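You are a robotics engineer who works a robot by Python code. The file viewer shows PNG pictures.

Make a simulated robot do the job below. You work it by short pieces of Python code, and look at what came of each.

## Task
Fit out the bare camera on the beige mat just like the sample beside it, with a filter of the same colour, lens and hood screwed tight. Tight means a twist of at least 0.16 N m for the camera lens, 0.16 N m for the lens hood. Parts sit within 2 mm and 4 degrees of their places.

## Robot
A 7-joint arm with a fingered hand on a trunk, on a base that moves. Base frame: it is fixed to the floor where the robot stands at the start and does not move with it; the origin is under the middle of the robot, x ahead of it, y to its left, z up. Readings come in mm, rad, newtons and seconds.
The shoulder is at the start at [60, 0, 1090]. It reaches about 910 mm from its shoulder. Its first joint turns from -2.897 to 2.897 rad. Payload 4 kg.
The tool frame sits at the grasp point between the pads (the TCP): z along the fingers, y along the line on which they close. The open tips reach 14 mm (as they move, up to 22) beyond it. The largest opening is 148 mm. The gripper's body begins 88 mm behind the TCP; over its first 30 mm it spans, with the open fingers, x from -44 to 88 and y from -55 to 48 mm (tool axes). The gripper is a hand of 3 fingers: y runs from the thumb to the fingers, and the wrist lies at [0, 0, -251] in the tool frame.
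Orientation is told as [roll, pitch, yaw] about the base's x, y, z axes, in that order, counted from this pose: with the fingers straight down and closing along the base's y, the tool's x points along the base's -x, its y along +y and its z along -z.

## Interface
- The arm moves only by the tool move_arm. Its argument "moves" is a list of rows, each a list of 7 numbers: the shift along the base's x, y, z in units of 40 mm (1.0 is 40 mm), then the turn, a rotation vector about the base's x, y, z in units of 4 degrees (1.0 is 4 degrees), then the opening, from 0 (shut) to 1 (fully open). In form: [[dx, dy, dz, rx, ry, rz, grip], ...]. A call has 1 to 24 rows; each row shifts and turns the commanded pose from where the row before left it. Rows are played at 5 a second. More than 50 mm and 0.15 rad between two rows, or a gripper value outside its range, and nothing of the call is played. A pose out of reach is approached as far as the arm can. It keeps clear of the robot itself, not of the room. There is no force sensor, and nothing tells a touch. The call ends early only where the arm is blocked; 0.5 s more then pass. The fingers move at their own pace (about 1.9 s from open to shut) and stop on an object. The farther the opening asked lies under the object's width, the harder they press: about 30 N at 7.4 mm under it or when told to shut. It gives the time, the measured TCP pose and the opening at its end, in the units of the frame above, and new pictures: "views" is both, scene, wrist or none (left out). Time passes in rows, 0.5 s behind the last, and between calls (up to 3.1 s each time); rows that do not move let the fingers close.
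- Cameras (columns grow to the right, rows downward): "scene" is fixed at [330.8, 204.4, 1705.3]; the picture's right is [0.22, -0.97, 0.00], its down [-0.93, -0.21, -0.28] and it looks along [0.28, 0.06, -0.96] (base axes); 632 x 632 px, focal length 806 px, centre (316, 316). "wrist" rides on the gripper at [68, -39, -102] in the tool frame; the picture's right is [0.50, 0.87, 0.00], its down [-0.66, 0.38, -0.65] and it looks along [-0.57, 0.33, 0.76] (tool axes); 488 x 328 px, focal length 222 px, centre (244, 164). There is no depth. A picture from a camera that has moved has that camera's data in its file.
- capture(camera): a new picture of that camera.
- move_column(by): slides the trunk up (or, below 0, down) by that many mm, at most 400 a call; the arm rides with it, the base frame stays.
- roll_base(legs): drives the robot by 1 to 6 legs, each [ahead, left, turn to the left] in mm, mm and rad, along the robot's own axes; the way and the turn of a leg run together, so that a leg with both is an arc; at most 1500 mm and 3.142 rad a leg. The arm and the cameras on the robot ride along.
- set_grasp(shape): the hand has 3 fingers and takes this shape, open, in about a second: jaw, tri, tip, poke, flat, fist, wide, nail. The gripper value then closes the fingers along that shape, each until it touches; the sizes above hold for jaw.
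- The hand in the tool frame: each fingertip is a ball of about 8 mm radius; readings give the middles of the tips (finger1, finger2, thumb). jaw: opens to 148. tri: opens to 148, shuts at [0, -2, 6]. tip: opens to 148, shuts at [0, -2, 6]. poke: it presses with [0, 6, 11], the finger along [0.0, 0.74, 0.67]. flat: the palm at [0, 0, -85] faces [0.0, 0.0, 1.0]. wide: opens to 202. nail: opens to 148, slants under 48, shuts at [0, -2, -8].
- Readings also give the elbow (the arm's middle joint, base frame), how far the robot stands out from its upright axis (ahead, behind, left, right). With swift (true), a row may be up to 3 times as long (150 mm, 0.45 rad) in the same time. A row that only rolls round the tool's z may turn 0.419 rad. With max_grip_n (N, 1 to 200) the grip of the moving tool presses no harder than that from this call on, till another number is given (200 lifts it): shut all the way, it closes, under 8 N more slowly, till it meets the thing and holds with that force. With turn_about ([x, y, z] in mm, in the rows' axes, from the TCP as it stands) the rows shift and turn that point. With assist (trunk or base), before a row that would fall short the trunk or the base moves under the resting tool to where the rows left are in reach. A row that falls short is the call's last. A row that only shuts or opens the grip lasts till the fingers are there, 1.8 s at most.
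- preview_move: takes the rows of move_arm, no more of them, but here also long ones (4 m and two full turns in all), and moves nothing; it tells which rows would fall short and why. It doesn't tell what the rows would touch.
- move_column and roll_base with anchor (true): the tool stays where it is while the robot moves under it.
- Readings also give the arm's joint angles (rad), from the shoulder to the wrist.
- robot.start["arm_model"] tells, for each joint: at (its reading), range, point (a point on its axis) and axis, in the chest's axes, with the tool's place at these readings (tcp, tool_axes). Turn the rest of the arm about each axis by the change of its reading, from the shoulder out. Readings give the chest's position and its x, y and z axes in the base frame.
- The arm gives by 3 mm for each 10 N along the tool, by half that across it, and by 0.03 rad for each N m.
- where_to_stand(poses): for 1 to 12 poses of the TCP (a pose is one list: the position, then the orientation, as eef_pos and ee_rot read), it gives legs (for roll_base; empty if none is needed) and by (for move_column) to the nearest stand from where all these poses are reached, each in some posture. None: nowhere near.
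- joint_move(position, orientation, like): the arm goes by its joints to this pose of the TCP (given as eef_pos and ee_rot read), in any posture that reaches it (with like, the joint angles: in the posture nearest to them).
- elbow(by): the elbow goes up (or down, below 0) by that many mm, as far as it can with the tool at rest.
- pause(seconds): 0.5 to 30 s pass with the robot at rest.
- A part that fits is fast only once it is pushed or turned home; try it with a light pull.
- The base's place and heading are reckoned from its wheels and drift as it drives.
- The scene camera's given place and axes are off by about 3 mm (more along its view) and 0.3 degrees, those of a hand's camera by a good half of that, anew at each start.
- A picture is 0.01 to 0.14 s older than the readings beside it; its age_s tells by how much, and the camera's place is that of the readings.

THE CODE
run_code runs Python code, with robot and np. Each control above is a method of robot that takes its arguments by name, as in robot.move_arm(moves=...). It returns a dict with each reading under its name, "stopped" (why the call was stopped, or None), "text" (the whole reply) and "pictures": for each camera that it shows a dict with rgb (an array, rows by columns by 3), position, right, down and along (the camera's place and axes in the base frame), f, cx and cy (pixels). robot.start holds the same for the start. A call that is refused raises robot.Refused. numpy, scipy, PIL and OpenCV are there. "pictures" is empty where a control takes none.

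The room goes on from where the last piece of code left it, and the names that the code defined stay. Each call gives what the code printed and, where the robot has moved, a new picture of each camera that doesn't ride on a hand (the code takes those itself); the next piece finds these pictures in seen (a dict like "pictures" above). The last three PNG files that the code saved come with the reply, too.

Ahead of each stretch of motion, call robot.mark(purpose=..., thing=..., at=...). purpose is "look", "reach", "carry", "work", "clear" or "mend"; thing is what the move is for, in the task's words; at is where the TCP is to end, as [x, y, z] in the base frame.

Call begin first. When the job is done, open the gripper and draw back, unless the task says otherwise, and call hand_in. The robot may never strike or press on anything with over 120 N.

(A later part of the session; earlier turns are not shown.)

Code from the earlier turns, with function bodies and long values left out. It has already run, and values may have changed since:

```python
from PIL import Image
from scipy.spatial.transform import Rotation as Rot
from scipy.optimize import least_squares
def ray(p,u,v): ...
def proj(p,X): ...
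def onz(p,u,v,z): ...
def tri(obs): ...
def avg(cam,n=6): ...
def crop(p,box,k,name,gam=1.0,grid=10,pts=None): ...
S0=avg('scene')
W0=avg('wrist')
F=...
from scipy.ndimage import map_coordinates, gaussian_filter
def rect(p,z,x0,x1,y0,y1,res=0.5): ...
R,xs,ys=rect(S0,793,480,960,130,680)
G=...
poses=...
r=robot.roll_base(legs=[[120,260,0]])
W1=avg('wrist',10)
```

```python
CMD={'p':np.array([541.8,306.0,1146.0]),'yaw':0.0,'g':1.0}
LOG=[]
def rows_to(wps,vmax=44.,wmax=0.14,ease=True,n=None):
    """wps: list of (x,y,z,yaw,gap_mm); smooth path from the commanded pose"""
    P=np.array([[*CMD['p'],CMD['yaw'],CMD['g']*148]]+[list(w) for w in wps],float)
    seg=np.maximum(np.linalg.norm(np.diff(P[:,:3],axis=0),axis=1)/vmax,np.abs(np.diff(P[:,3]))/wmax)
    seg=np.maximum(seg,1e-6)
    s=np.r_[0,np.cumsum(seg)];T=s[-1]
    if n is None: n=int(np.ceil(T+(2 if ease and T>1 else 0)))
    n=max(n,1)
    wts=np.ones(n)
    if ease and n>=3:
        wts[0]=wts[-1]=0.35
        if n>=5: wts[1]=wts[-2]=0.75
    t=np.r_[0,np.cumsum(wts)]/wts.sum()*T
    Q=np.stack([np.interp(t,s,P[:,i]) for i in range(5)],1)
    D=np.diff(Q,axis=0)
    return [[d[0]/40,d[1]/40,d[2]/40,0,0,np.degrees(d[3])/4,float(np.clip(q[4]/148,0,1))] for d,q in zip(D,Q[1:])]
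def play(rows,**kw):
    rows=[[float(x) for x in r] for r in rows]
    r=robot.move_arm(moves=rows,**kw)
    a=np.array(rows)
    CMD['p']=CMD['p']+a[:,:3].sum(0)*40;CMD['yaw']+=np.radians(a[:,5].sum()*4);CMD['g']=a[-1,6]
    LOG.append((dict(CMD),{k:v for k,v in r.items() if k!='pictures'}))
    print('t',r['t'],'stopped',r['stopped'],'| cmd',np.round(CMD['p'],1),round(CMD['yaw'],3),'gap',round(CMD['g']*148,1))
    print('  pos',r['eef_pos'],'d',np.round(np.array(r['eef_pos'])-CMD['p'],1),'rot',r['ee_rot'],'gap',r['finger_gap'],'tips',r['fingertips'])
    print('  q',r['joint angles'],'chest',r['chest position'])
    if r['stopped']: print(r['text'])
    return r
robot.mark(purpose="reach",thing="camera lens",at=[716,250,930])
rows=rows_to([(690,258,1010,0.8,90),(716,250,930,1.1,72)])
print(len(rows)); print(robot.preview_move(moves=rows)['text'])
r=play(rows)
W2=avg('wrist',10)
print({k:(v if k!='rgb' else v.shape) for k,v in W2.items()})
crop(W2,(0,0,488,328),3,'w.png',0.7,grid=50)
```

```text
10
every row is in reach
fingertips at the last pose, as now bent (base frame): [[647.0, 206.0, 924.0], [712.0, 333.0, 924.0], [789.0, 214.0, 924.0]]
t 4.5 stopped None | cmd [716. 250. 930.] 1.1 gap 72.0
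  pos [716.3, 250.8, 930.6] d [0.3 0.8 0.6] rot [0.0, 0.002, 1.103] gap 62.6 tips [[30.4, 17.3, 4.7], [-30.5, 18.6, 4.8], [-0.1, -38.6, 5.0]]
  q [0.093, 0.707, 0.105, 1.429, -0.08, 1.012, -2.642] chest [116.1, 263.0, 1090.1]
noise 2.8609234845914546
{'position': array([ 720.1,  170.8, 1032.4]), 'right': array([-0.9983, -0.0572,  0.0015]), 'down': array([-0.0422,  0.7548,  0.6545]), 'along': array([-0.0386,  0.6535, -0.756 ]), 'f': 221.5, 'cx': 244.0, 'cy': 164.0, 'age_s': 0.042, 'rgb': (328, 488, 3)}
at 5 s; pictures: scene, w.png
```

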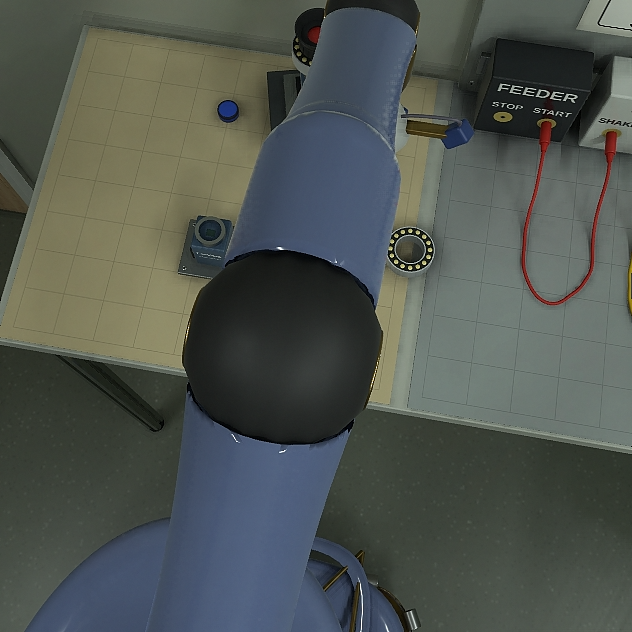

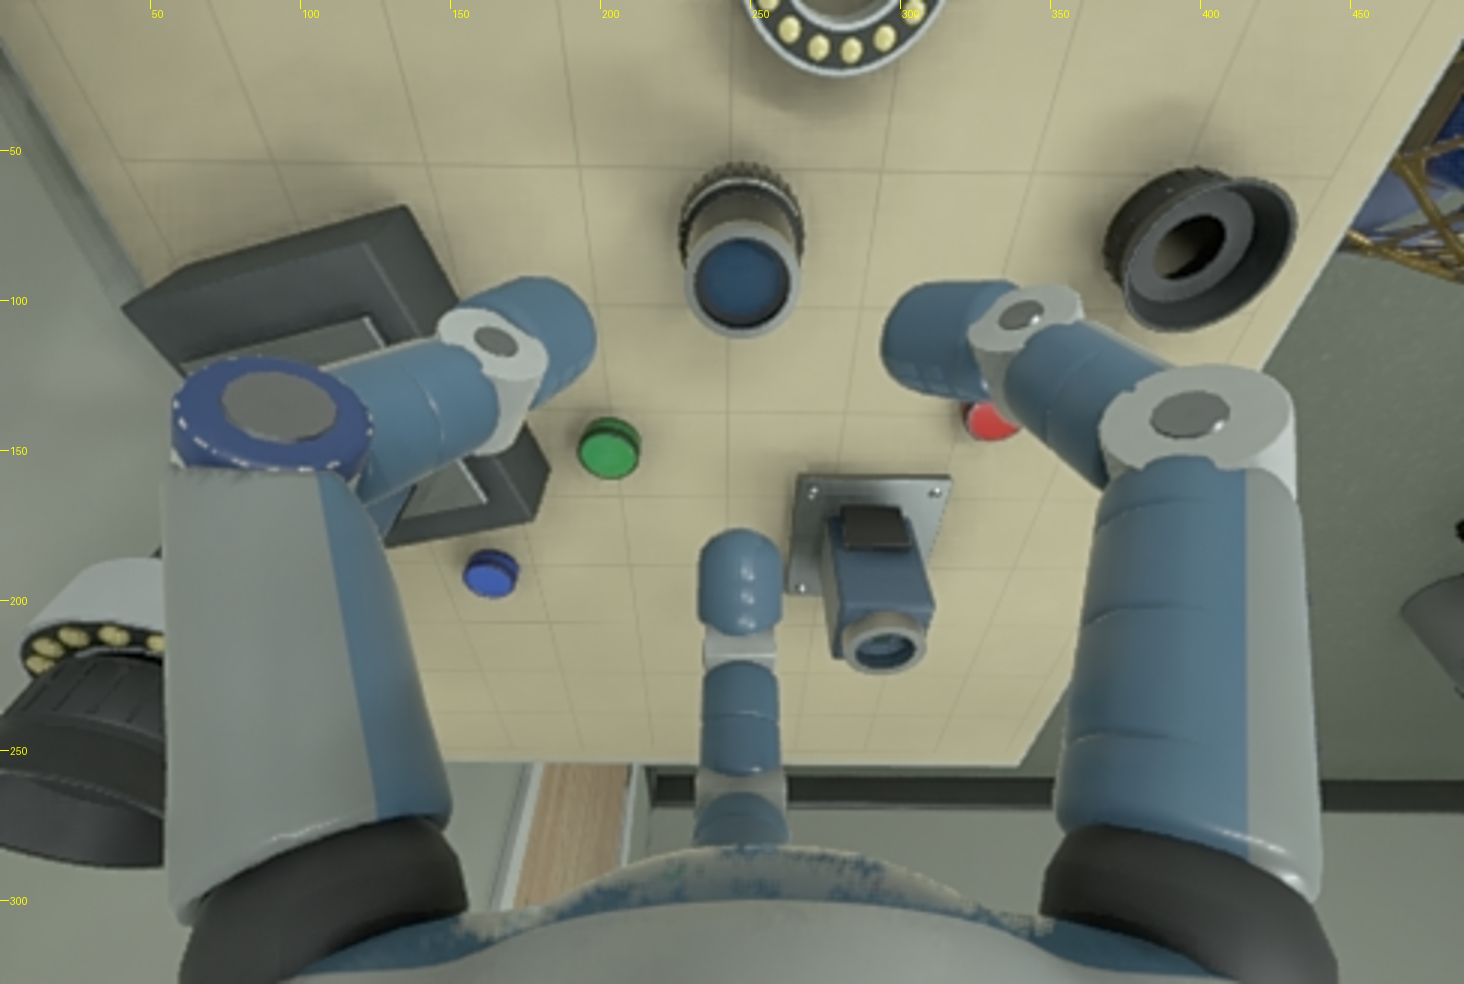

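```python
c=robot.capture(camera='wrist');print(c['text'],c['taken'])
W2=avg('wrist',10)
print({k:(v if k!='rgb' else v.shape) for k,v in W2.items()})
crop(W2,(212,45,282,120),14,'a.png',0.6,grid=5)
crop(W2,(255,150,325,232),14,'b.png',0.6,grid=5)
crop(W2,(360,48,440,118),14,'c.png',0.5,grid=5)
```

```text
taken 
noise 1.7924300985036765
{'position': array([ 720.1,  170.8, 1032.4]), 'right': array([-0.9983, -0.0572,  0.0015]), 'down': array([-0.0422,  0.7548,  0.6545]), 'along': array([-0.0386,  0.6535, -0.756 ]), 'f': 221.5, 'cx': 244.0, 'cy': 164.0, 'age_s': 0.042, 'rgb': (328, 488, 3)}
at 5 s; pictures: a.png, b.png, c.png
```

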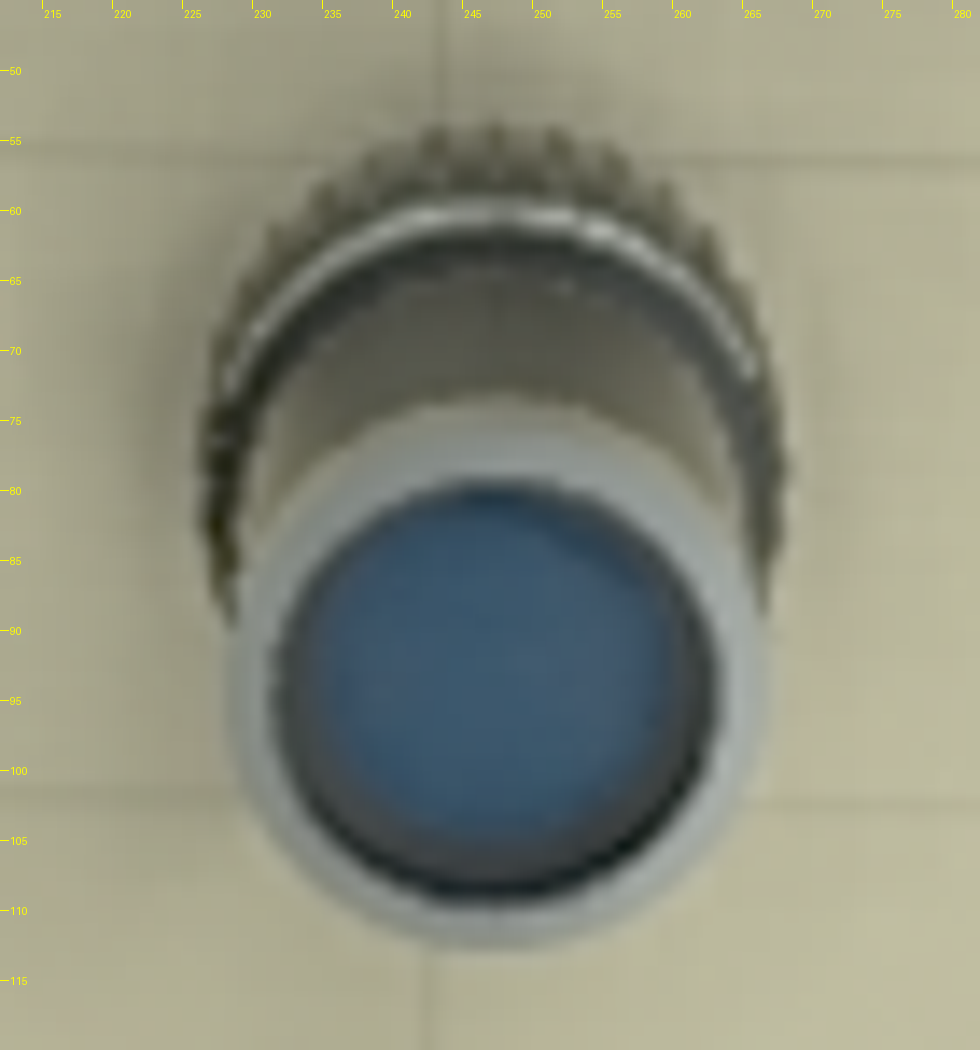

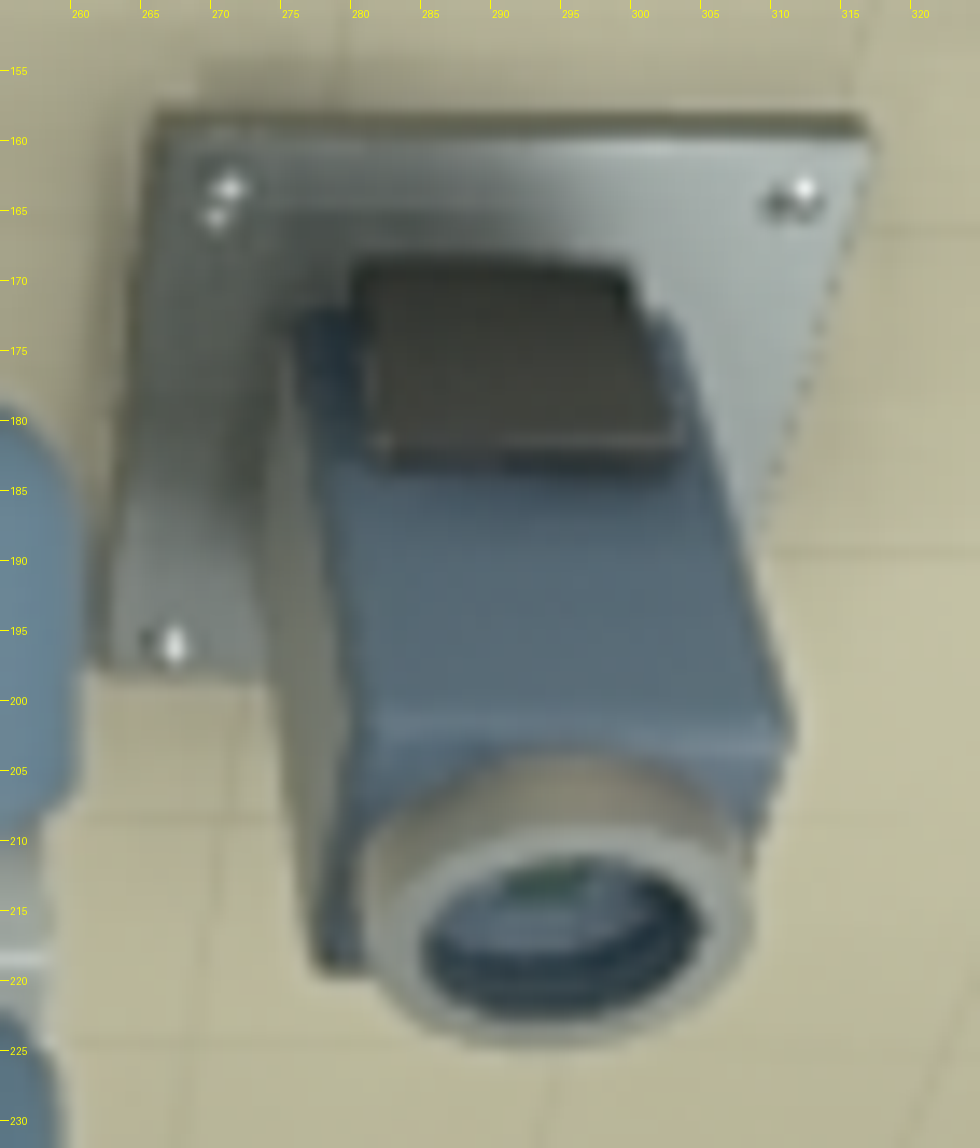

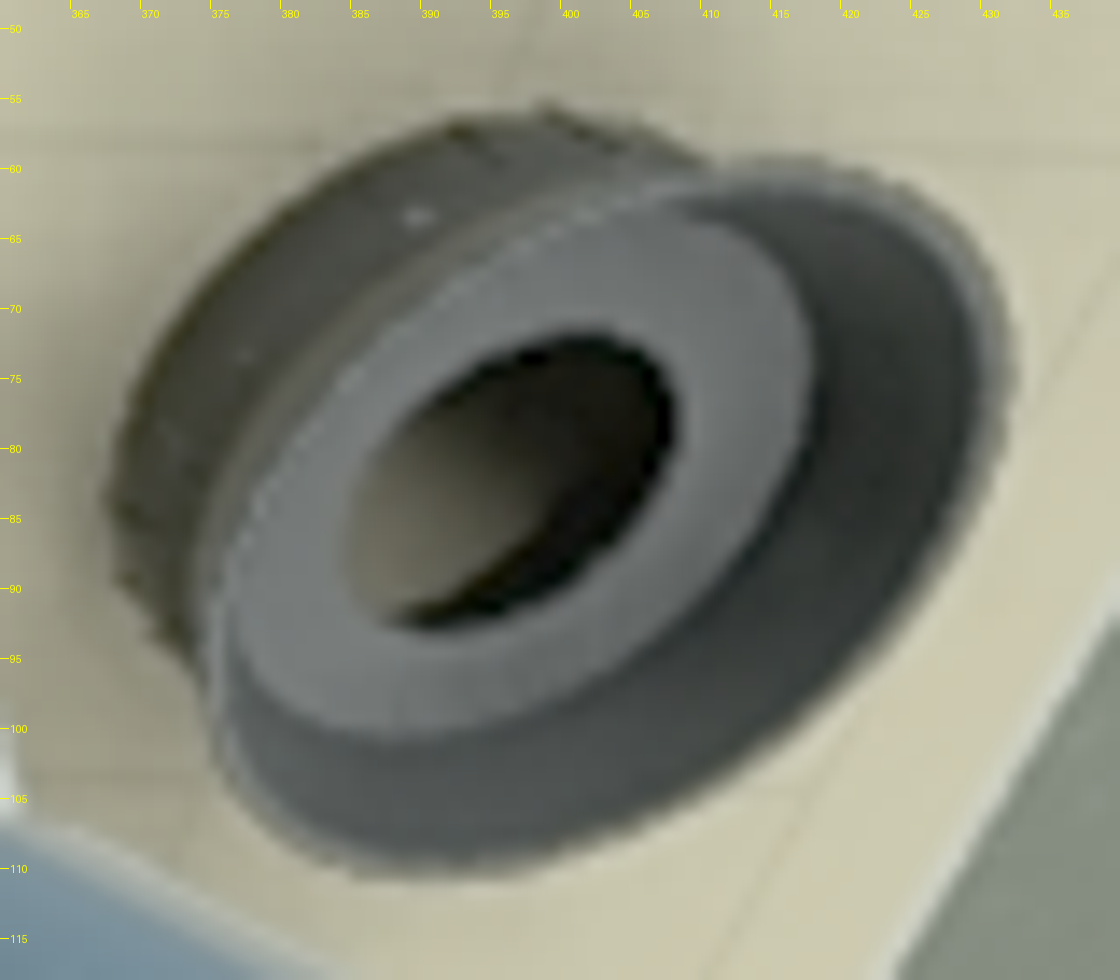

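```python
def corr(p,d):
    """camera with a small correction: d[:3] shift, d[3:] rotation, both in the camera's axes"""
    M=np.stack([p['right'],p['down'],p['along']],1)
    U,_,Vt=np.linalg.svd(M);M=U@Vt
    M2=M@Rot.from_rotvec(d[3:]).as_matrix()
    q=dict(p);q['position']=p['position']+M@d[:3];q['right'],q['down'],q['along']=M2.T
    return q
def samp(p,uv):
    if 'pre' not in p or p['pre'] is None:
        from scipy.ndimage import spline_filter
        p['pre']=[spline_filter(p['rgb'][...,c].astype(float),3) for c in range(3)]
    return np.stack([map_coordinates(p['pre'][c],[uv[...,1]-.5,uv[...,0]-.5],order=3,prefilter=False,mode='nearest') for c in range(3)],-1)
def gridpts(g,ij):
    c,s=np.cos(g[2]),np.sin(g[2]);a=ij[:,0]*g[3];b=ij[:,1]*g[4]
    return np.stack([g[0]+c*a-s*b,g[1]+s*a+c*b,np.full(len(a),g[5])],1)
IJ=[];DIR=[]
for i in range(0,9):
    for t in np.arange(0,9,0.125)+0.0625:
        if 0.15<t%1<0.85: IJ.append((i,t));DIR.append((0,1))
for j in range(0,10):
    for t in np.arange(0,8,0.125)+0.0625:
        if 0.15<t%1<0.85: IJ.append((t,j));DIR.append((1,0))
IJ=np.array(IJ,float);DIR=np.array(DIR,float)
def meas_grid(p,q,g,w=3.0):
    X=gridpts(g,IJ);uv=proj(q,X);uv2=proj(q,gridpts(g,IJ+DIR*0.02))
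    z=(X-q['position'])@q['along']
    t=uv2-uv;L=np.linalg.norm(t,axis=1)/0.02;t/=np.linalg.norm(t,axis=1)[:,None];n=np.stack([-t[:,1],t[:,0]],1)
    H,W=p['rgb'].shape[:2]
    ok=(z>30)&(uv[:,0]>8)&(uv[:,0]<W-8)&(uv[:,1]>8)&(uv[:,1]<H-8)&(L>14)
    ss=np.arange(-w-2,w+2.01,0.25);out=[]
    for k in np.where(ok)[0]:
        al=np.linspace(-1,1,5)*min(L[k]*0.06,4)
        P=uv[k]+ss[:,None,None]*n[k]+al[None,:,None]*t[k]
        C=samp(p,P);c=C.mean(1)
        if not ((C[...,0]>C[...,2]*1.12).all() and (C[...,0]<C[...,1]*1.15).all() and (C[...,1]<C[...,0]*1.1).all() and C.mean()>60): continue
        y=gaussian_filter(c.mean(1),2,mode='nearest')
        rid=(y[:-16]+y[16:])/2-y[8:-8]
        m=np.argmax(rid)
        if m==0 or m==len(rid)-1 or rid[m]<1.5 or abs(y[m]-y[m+16])>max(3*rid[m],0): continue
        o=0.5*(rid[m-1]-rid[m+1])/(rid[m-1]-2*rid[m]+rid[m+1])
        out.append((k,uv[k]+n[k]*(ss[8+m]+o*0.25),n[k]))
    if not out: return None
    return np.array([o[0] for o in out]),np.array([o[1] for o in out]),np.array([o[2] for o in out])
def circ(c,th):
    return np.stack([c[0]+c[3]*np.cos(th),c[1]+c[3]*np.sin(th),np.full(len(th),c[2])],1)
def meas_circ(p,q,c,sign,w=2.0,arc=None,ch=(1/3,1/3,1/3),thr=4,N=48):
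    """sign=+1: brighter outside. arc=(mid,half) in degrees measured from the direction toward the camera"""
    a0=np.arctan2(q['position'][1]-c[1],q['position'][0]-c[0])
    th=a0+np.arange(N)*2*np.pi/N
    if arc is not None:
        keep=np.zeros(N,bool)
        for m,h in (arc if isinstance(arc,list) else [arc]):
            keep|=np.abs((np.degrees(th-a0)-m+180)%360-180)<=h
        th=th[keep]
    uv=proj(q,circ(c,th));t=proj(q,circ(c,th+0.01))-uv;t/=np.linalg.norm(t,axis=1)[:,None]
    n=np.stack([-t[:,1],t[:,0]],1);c2=np.array(c,float);c2[3]+=0.1
    n*=np.sign(((proj(q,circ(c2,th))-uv)*n).sum(1))[:,None]
    ss=np.arange(-w-.5,w+.51,0.125);out=[];H,W=p['rgb'].shape[:2]
    for k in range(len(th)):
        if not(3<uv[k,0]<W-3 and 3<uv[k,1]<H-3): continue
        P=uv[k]+ss[:,None,None]*n[k]+np.array([-.6,0,.6])[None,:,None]*t[k]
        y=samp(p,P).mean(1)@np.array(ch)
        gr=(y[8:]-y[:-8]);gr=gr*sign if sign else np.abs(gr)
        m=np.argmax(gr)
        if m==0 or m==len(gr)-1 or gr[m]<thr: continue
        o=0.5*(gr[m-1]-gr[m+1])/(gr[m-1]-2*gr[m]+gr[m+1])
        out.append((th[k],uv[k]+n[k]*(ss[4+m]+o*0.125),n[k]))
    if not out: return None
    return np.array([o[0] for o in out]),np.array([o[1] for o in out]),np.array([o[2] for o in out])
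# first guess of the grid from the scene picture
g=np.array([524.6,174.8,0.051,50.1,48.6,793.])
VIEWS={'S0':dict(p=S0,w=False,sd=(6,0.008)),'W0':dict(p=W0,w=True,sd=(4,0.004)),'W1':dict(p=W1,w=True,sd=(0.7,0.002)),'W2':dict(p=W2,w=True,sd=(0.7,0.002))}
for v in VIEWS.values(): v['d']=np.zeros(6)
MNT=np.zeros(6)
def cam(n): 
    v=VIEWS[n];return corr(v['p'],v['d']+(MNT if v['w'] else 0))
allij=np.array([(i,j) for i in range(9) for j in range(10)],float)
crop(W2,(0,0,488,328),3,'a.png',0.7,grid=50,pts=proj(cam('W2'),gridpts(g,IJ)))
crop(W1,(100,0,400,228),5,'b.png',0.7,grid=50,pts=proj(cam('W1'),gridpts(g,IJ)))
crop(S0,(0,0,460,420),3,'c.png',0.7,grid=50,pts=proj(cam('S0'),gridpts(g,IJ)))
```

```text
at 5 s; pictures: a.png, b.png, c.png
```

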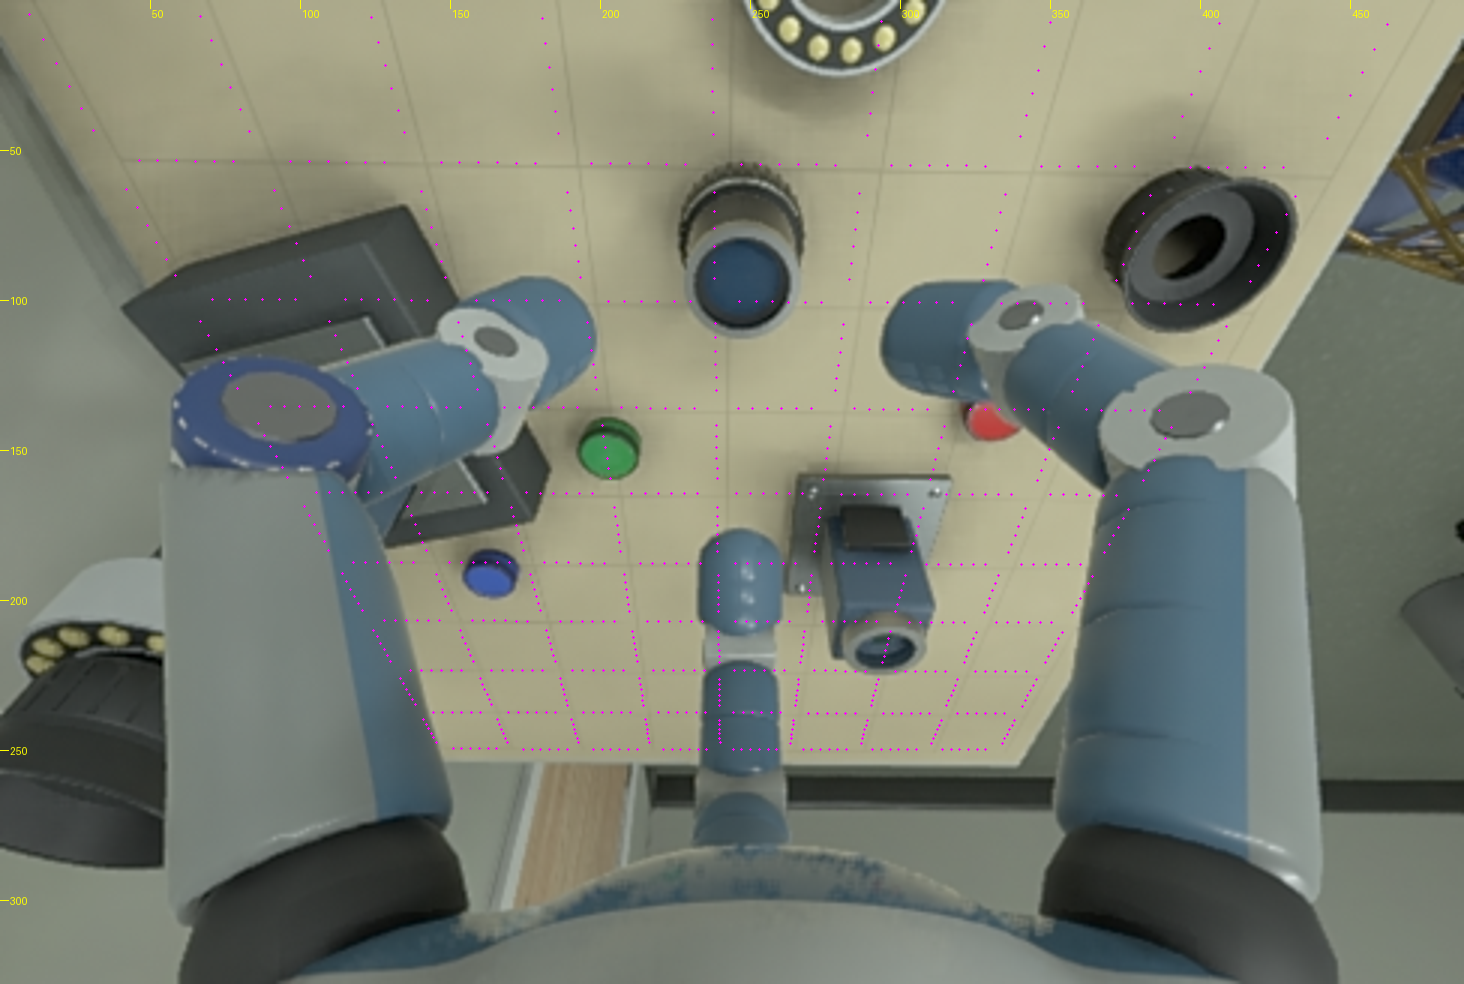

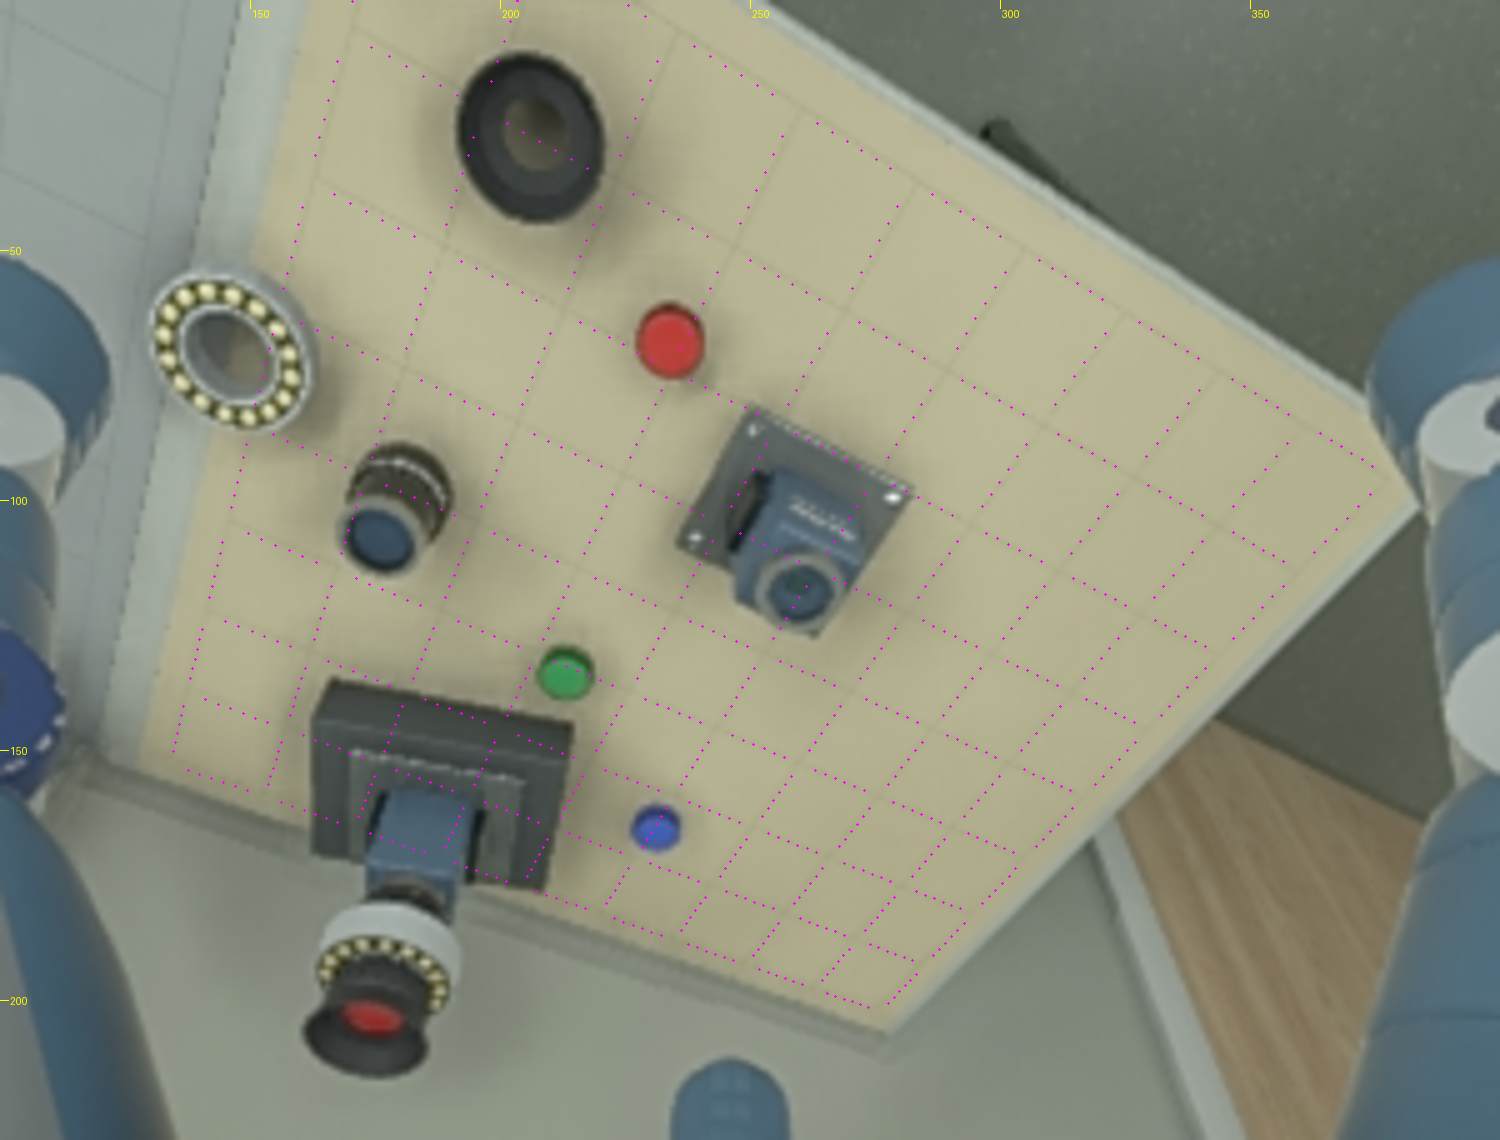

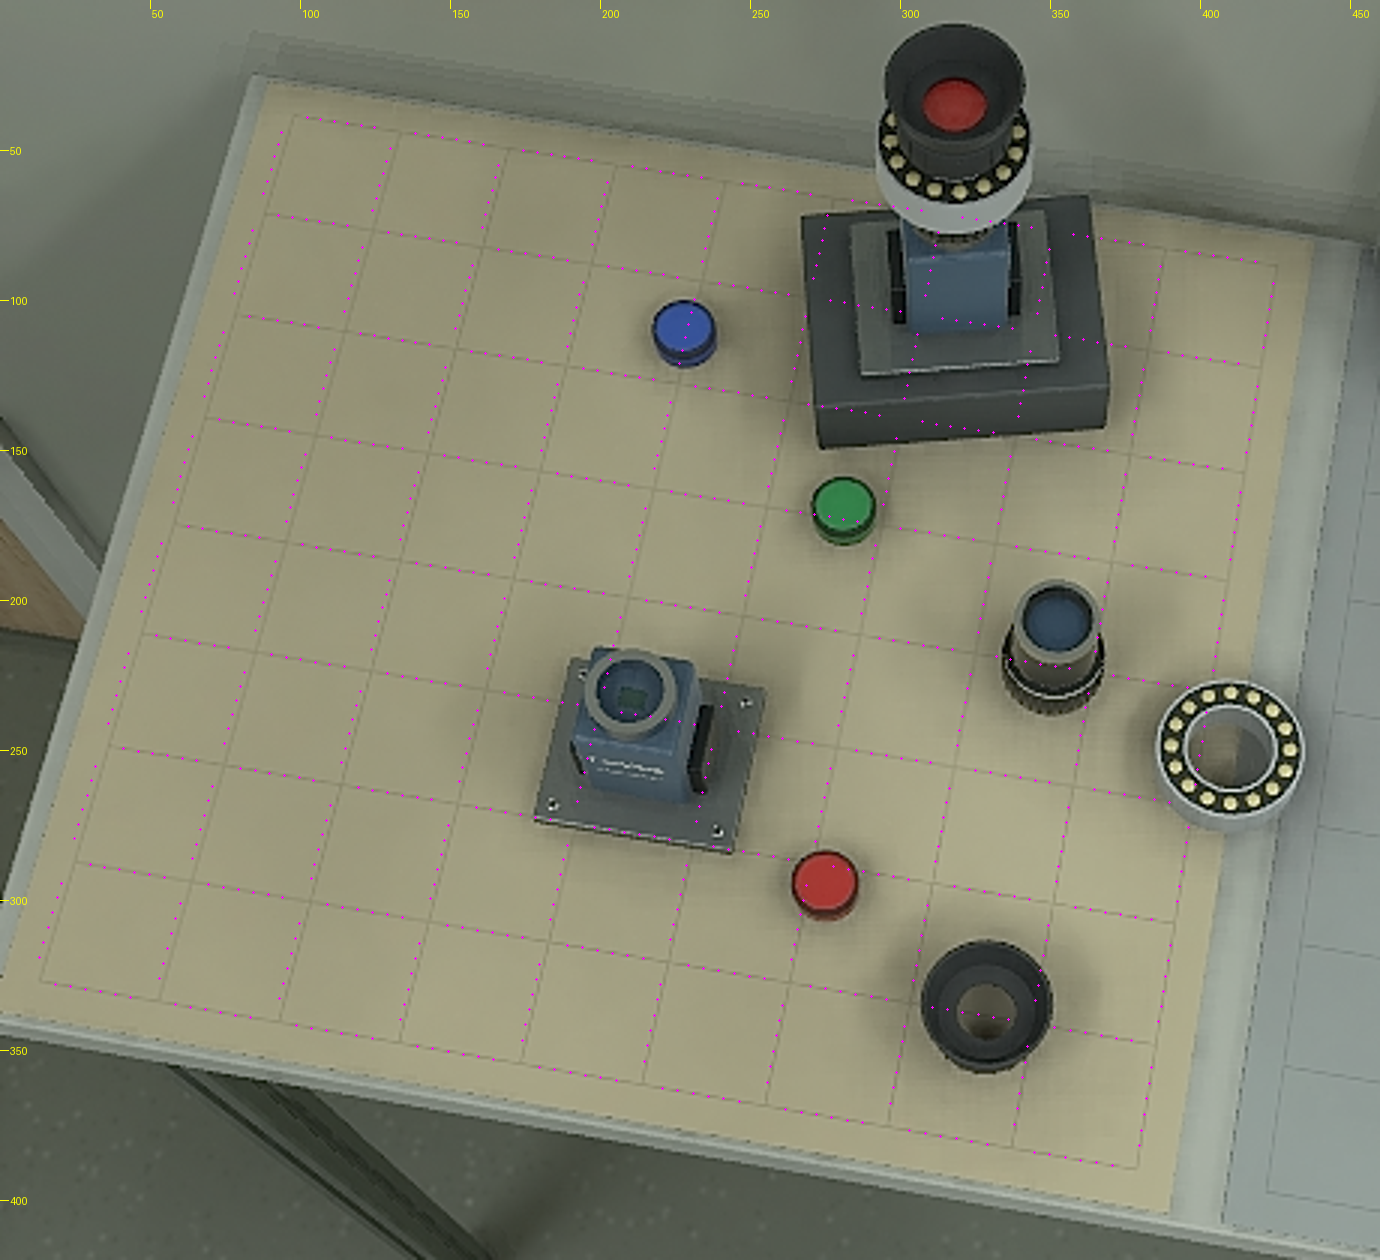

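```python
CIR={}   # name -> dict(c=[x,y,z,r], axis=name of the body that shares x,y)
OBS=[]   # (view, circle name, th, uv, n)
GOBS={}
def solve(fixgrid=False,verbose=True):
    global g,MNT
    vn=list(VIEWS);cn=list(CIR);ax=sorted({CIR[c]['axis'] for c in cn})
    axy={a:next(CIR[c]['c'][:2] for c in cn if CIR[c]['axis']==a) for a in ax}
    x0=np.concatenate([g,MNT]+[VIEWS[v]['d'] for v in vn]+[axy[a] for a in ax]+[CIR[c]['c'][2:] for c in cn])
    def un(x):
        o=12;D={v:x[o+6*i:o+6*i+6] for i,v in enumerate(vn)};o+=6*len(vn)
        A={a:x[o+2*i:o+2*i+2] for i,a in enumerate(ax)};o+=2*len(ax)
        C={c:np.r_[A[CIR[c]['axis']],x[o+2*i:o+2*i+2]] for i,c in enumerate(cn)}
        return x[:6],x[6:12],D,C
    def res(x,split=False):
        G,M,D,C=un(x);Q={v:corr(VIEWS[v]['p'],D[v]+(M if VIEWS[v]['w'] else 0)) for v in vn}
        out={}
        for v,m in GOBS.items():
            if m is not None: out['g'+v]=((proj(Q[v],gridpts(G,IJ[m[0]]))-m[1])*m[2]).sum(1)/0.3
        for v,c,th,uv,n in OBS:
            out[c+'@'+v]=((proj(Q[v],circ(C[c],th))-uv)*n).sum(1)/0.3
        if split: return out
        a=np.concatenate(list(out.values()));a=np.sign(a)*np.sqrt(np.log1p(a*a))
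        pr=[M[:3]/1.5,M[3:]/0.003]+[np.r_[D[v][:3]/VIEWS[v]['sd'][0],D[v][3:]/VIEWS[v]['sd'][1]] for v in vn]
        pr+=[(C[c][2:]-CIR[c]['c0'][2:])/[8,4] for c in cn]
        return np.concatenate([a]+pr)
    sol=least_squares(res,x0,x_scale='jac',max_nfev=30)
    G,M,D,C=un(sol.x);g=G.copy();MNT=M.copy()
    for v in vn: VIEWS[v]['d']=D[v].copy()
    for c in cn: CIR[c]['c']=C[c]
    if verbose:
        print('grid',np.round(g,3),'mount',np.round(MNT,4))
        for v in vn: print(' ',v,np.round(D[v][:3],2),np.round(D[v][3:],4))
        for c in cn: print(' ',c,np.round(C[c],2),'h',round(C[c][2]-g[5],2))
        print({k:(len(a),round(float(np.median(np.abs(a)))*0.3,2)) for k,a in res(sol.x,True).items()})
    return sol
g=np.array([524.6,173.8,0.051,50.1,48.5,793.])
VIEWS['W2']['d'][0]=-5.0;VIEWS['W1']['d'][:3]=np.stack([W1['right'],W1['down'],W1['along']])@np.array([5.,0,0])
for w in (5,3,2):
    for v in VIEWS: GOBS[v]=meas_grid(VIEWS[v]['p'],cam(v),g,w if v=='W2' else min(w,3))
    solve(verbose=w==2)
crop(W2,(0,0,488,328),3,'a.png',0.7,grid=50,pts=proj(cam('W2'),gridpts(g,IJ)))
```

```text
grid [5.22713e+02 1.76798e+02 4.30000e-02 4.96180e+01 4.78940e+01 7.99168e+02] mount [-1.290e+00 -7.032e-01 -8.103e-01 -3.800e-03 -1.200e-03 -1.500e-03]
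  S0 [-1.84  0.53  2.36] [0.0007 0.0007 0.0069]
  W0 [ 1.84 -1.51 -0.29] [-0.0037 -0.0002 -0.0005]
  W1 [-0.03 -0.33 -0.06] [-0.0008  0.0008 -0.0007]
  W2 [-0.31  0.22 -0.11] [ 0.     -0.0012  0.0002]
{'gS0': (789, 0.05), 'gW0': (299, 0.08), 'gW1': (671, 0.07), 'gW2': (438, 0.07)}
at 5 s; pictures: a.png
```

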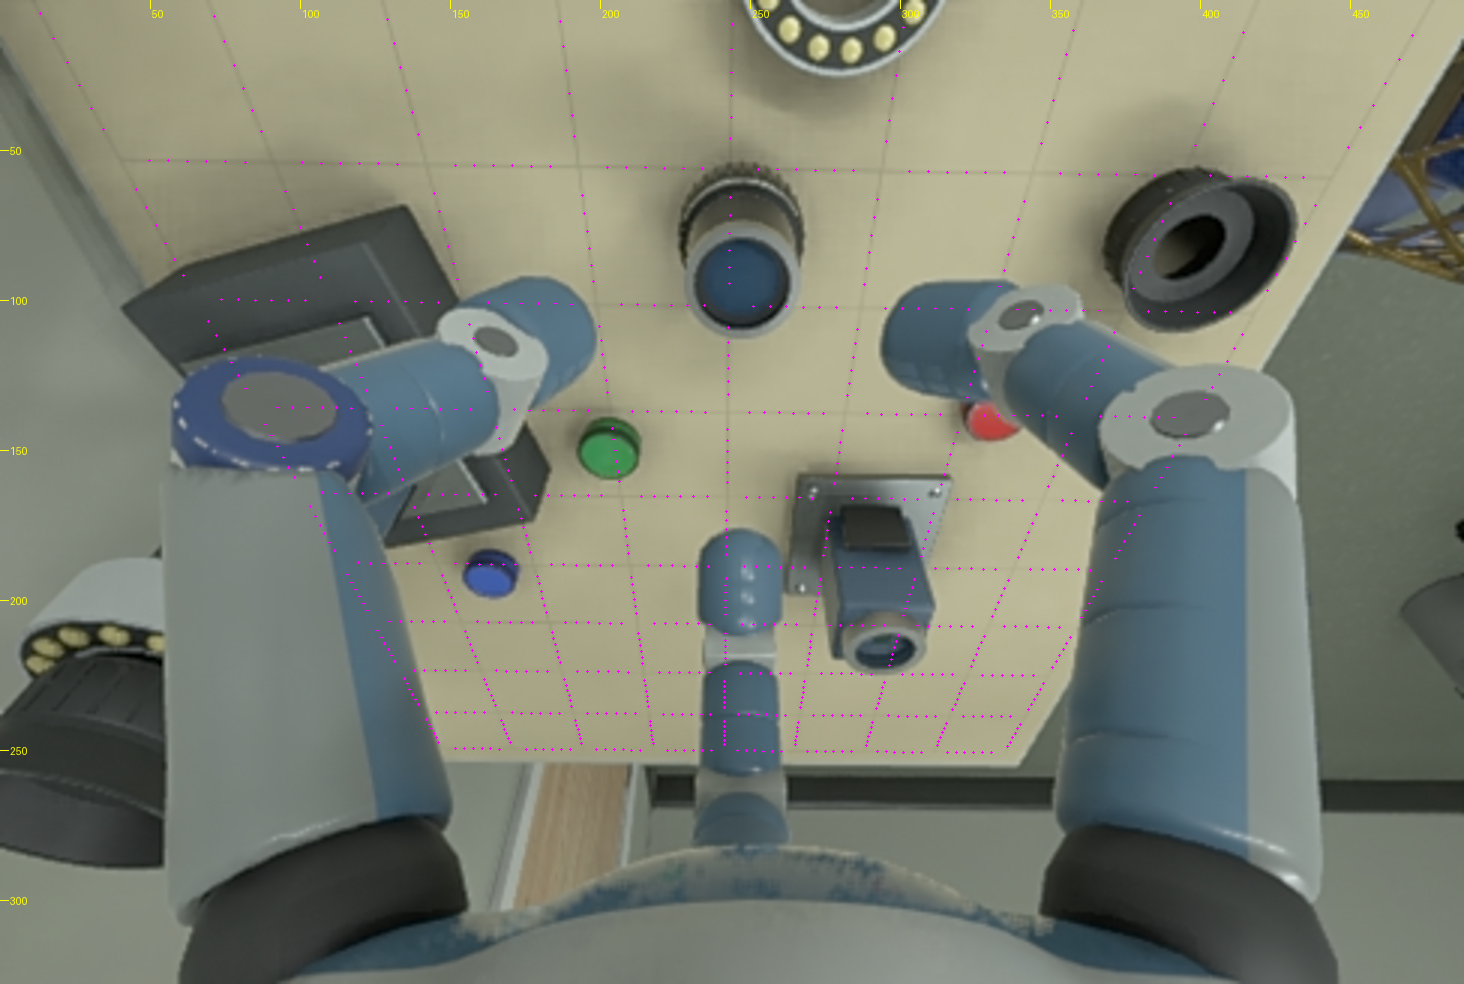

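```python
np.set_printoptions(suppress=True,linewidth=160)
F2={'red':dict(S0=(275,293.7),W0=(301.3,161.3),W1=(234,68.3)),'ring':dict(S0=(410.2,249.3),W0=(237.4,164),W1=(145.3,70.7)),
'lens':dict(S0=(352.5,206.3),W1=(175.8,108.2),W2=(247.3,94.5)),'mount':dict(S0=(210.2,230.1),W1=(260,118.7),W2=(294.8,216.8)),
'hood':dict(S0=(329,334.5),W1=(206,27.8),W2=(403.3,84.5)),'hoodhole':dict(S0=(329,337.3),W1=(207,26.5),W2=(396.3,82.3)),
'sampletop':dict(S0=(318.5,27),W1=(173,207)),'samplered':dict(S0=(318.4,35),W1=(174.6,203.3))}
I={}
for k,o in F2.items():
    X,e=tri([(cam(v),*uv) for v,uv in o.items()]);I[k]=X;print(k,np.round(X,1),e)
def addc(name,axis,xy,z,r):
    CIR[name]=dict(axis=axis,c=np.array([xy[0],xy[1],z,r],float));CIR[name]['c0']=CIR[name]['c'].copy()
addc('lens_in','lens',I['lens'],I['lens'][2],13.4)
addc('mount_in','mount',I['mount'],I['mount'][2],12.7)
addc('red_top','red',I['red'],I['red'][2],11.8)
addc('ring_bo','ring',I['ring'],I['ring'][2],27.3)
addc('ring_bi','ring',I['ring'],I['ring'][2],18.5)
addc('hood_out','hood',I['hood'],I['hood'][2],25)
addc('hood_hole','hood',I['hood'],I['hoodhole'][2],11.3)
def show(v,box,k,name,names=None,extra=(),gam=0.6):
    th=np.linspace(0,2*np.pi,60,endpoint=False)
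    cs=[CIR[c]['c'] for c in (names if names is not None else CIR)]+list(extra)
    pts=np.concatenate([proj(cam(v),circ(c,th)) for c in cs])
    return crop(VIEWS[v]['p'],box,k,name,gam,grid=10,pts=pts)
show('S0',(170,185,445,365),6,'a.png');show('W1',(120,0,300,140),8,'b.png');show('W2',(215,0,440,235),6,'c.png')
```

```text
red [606.4 317.3 806.7] [array([0.15, 0.69]), array([-0.01,  0.02]), array([-0.01,  0.44])]
ring [691.1 173.3 816.8] [array([0.24, 0.57]), array([-0.14,  0.16]), array([0.31, 0.2 ])]
lens [714.9 249.2 852.2] [array([0.13, 0.16]), array([-0.02, -0.05]), array([-0.24,  0.32])]
mount [645.3 398.1 867.2] [array([-0.08,  0.32]), array([-0.09,  0.17]), array([-0.  , -0.03])]
hood [566.9 243.7 824.9] [array([0.72, 0.63]), array([-0.17, -0.01]), array([-0.96,  1.26])]
hoodhole [566.8 244.4 814.4] [array([0.03, 0.22]), array([0.02, 0.24]), array([ 0.11, -0.08])]
sampletop [859.4 320.7 966.5] [array([0.5, 0.1]), array([0.25, 0.1 ])]
samplered [853.6 320.2 961. ] [array([-0.07, -0.01]), array([-0.04, -0.01])]
at 5 s; pictures: a.png, b.png, c.png
```

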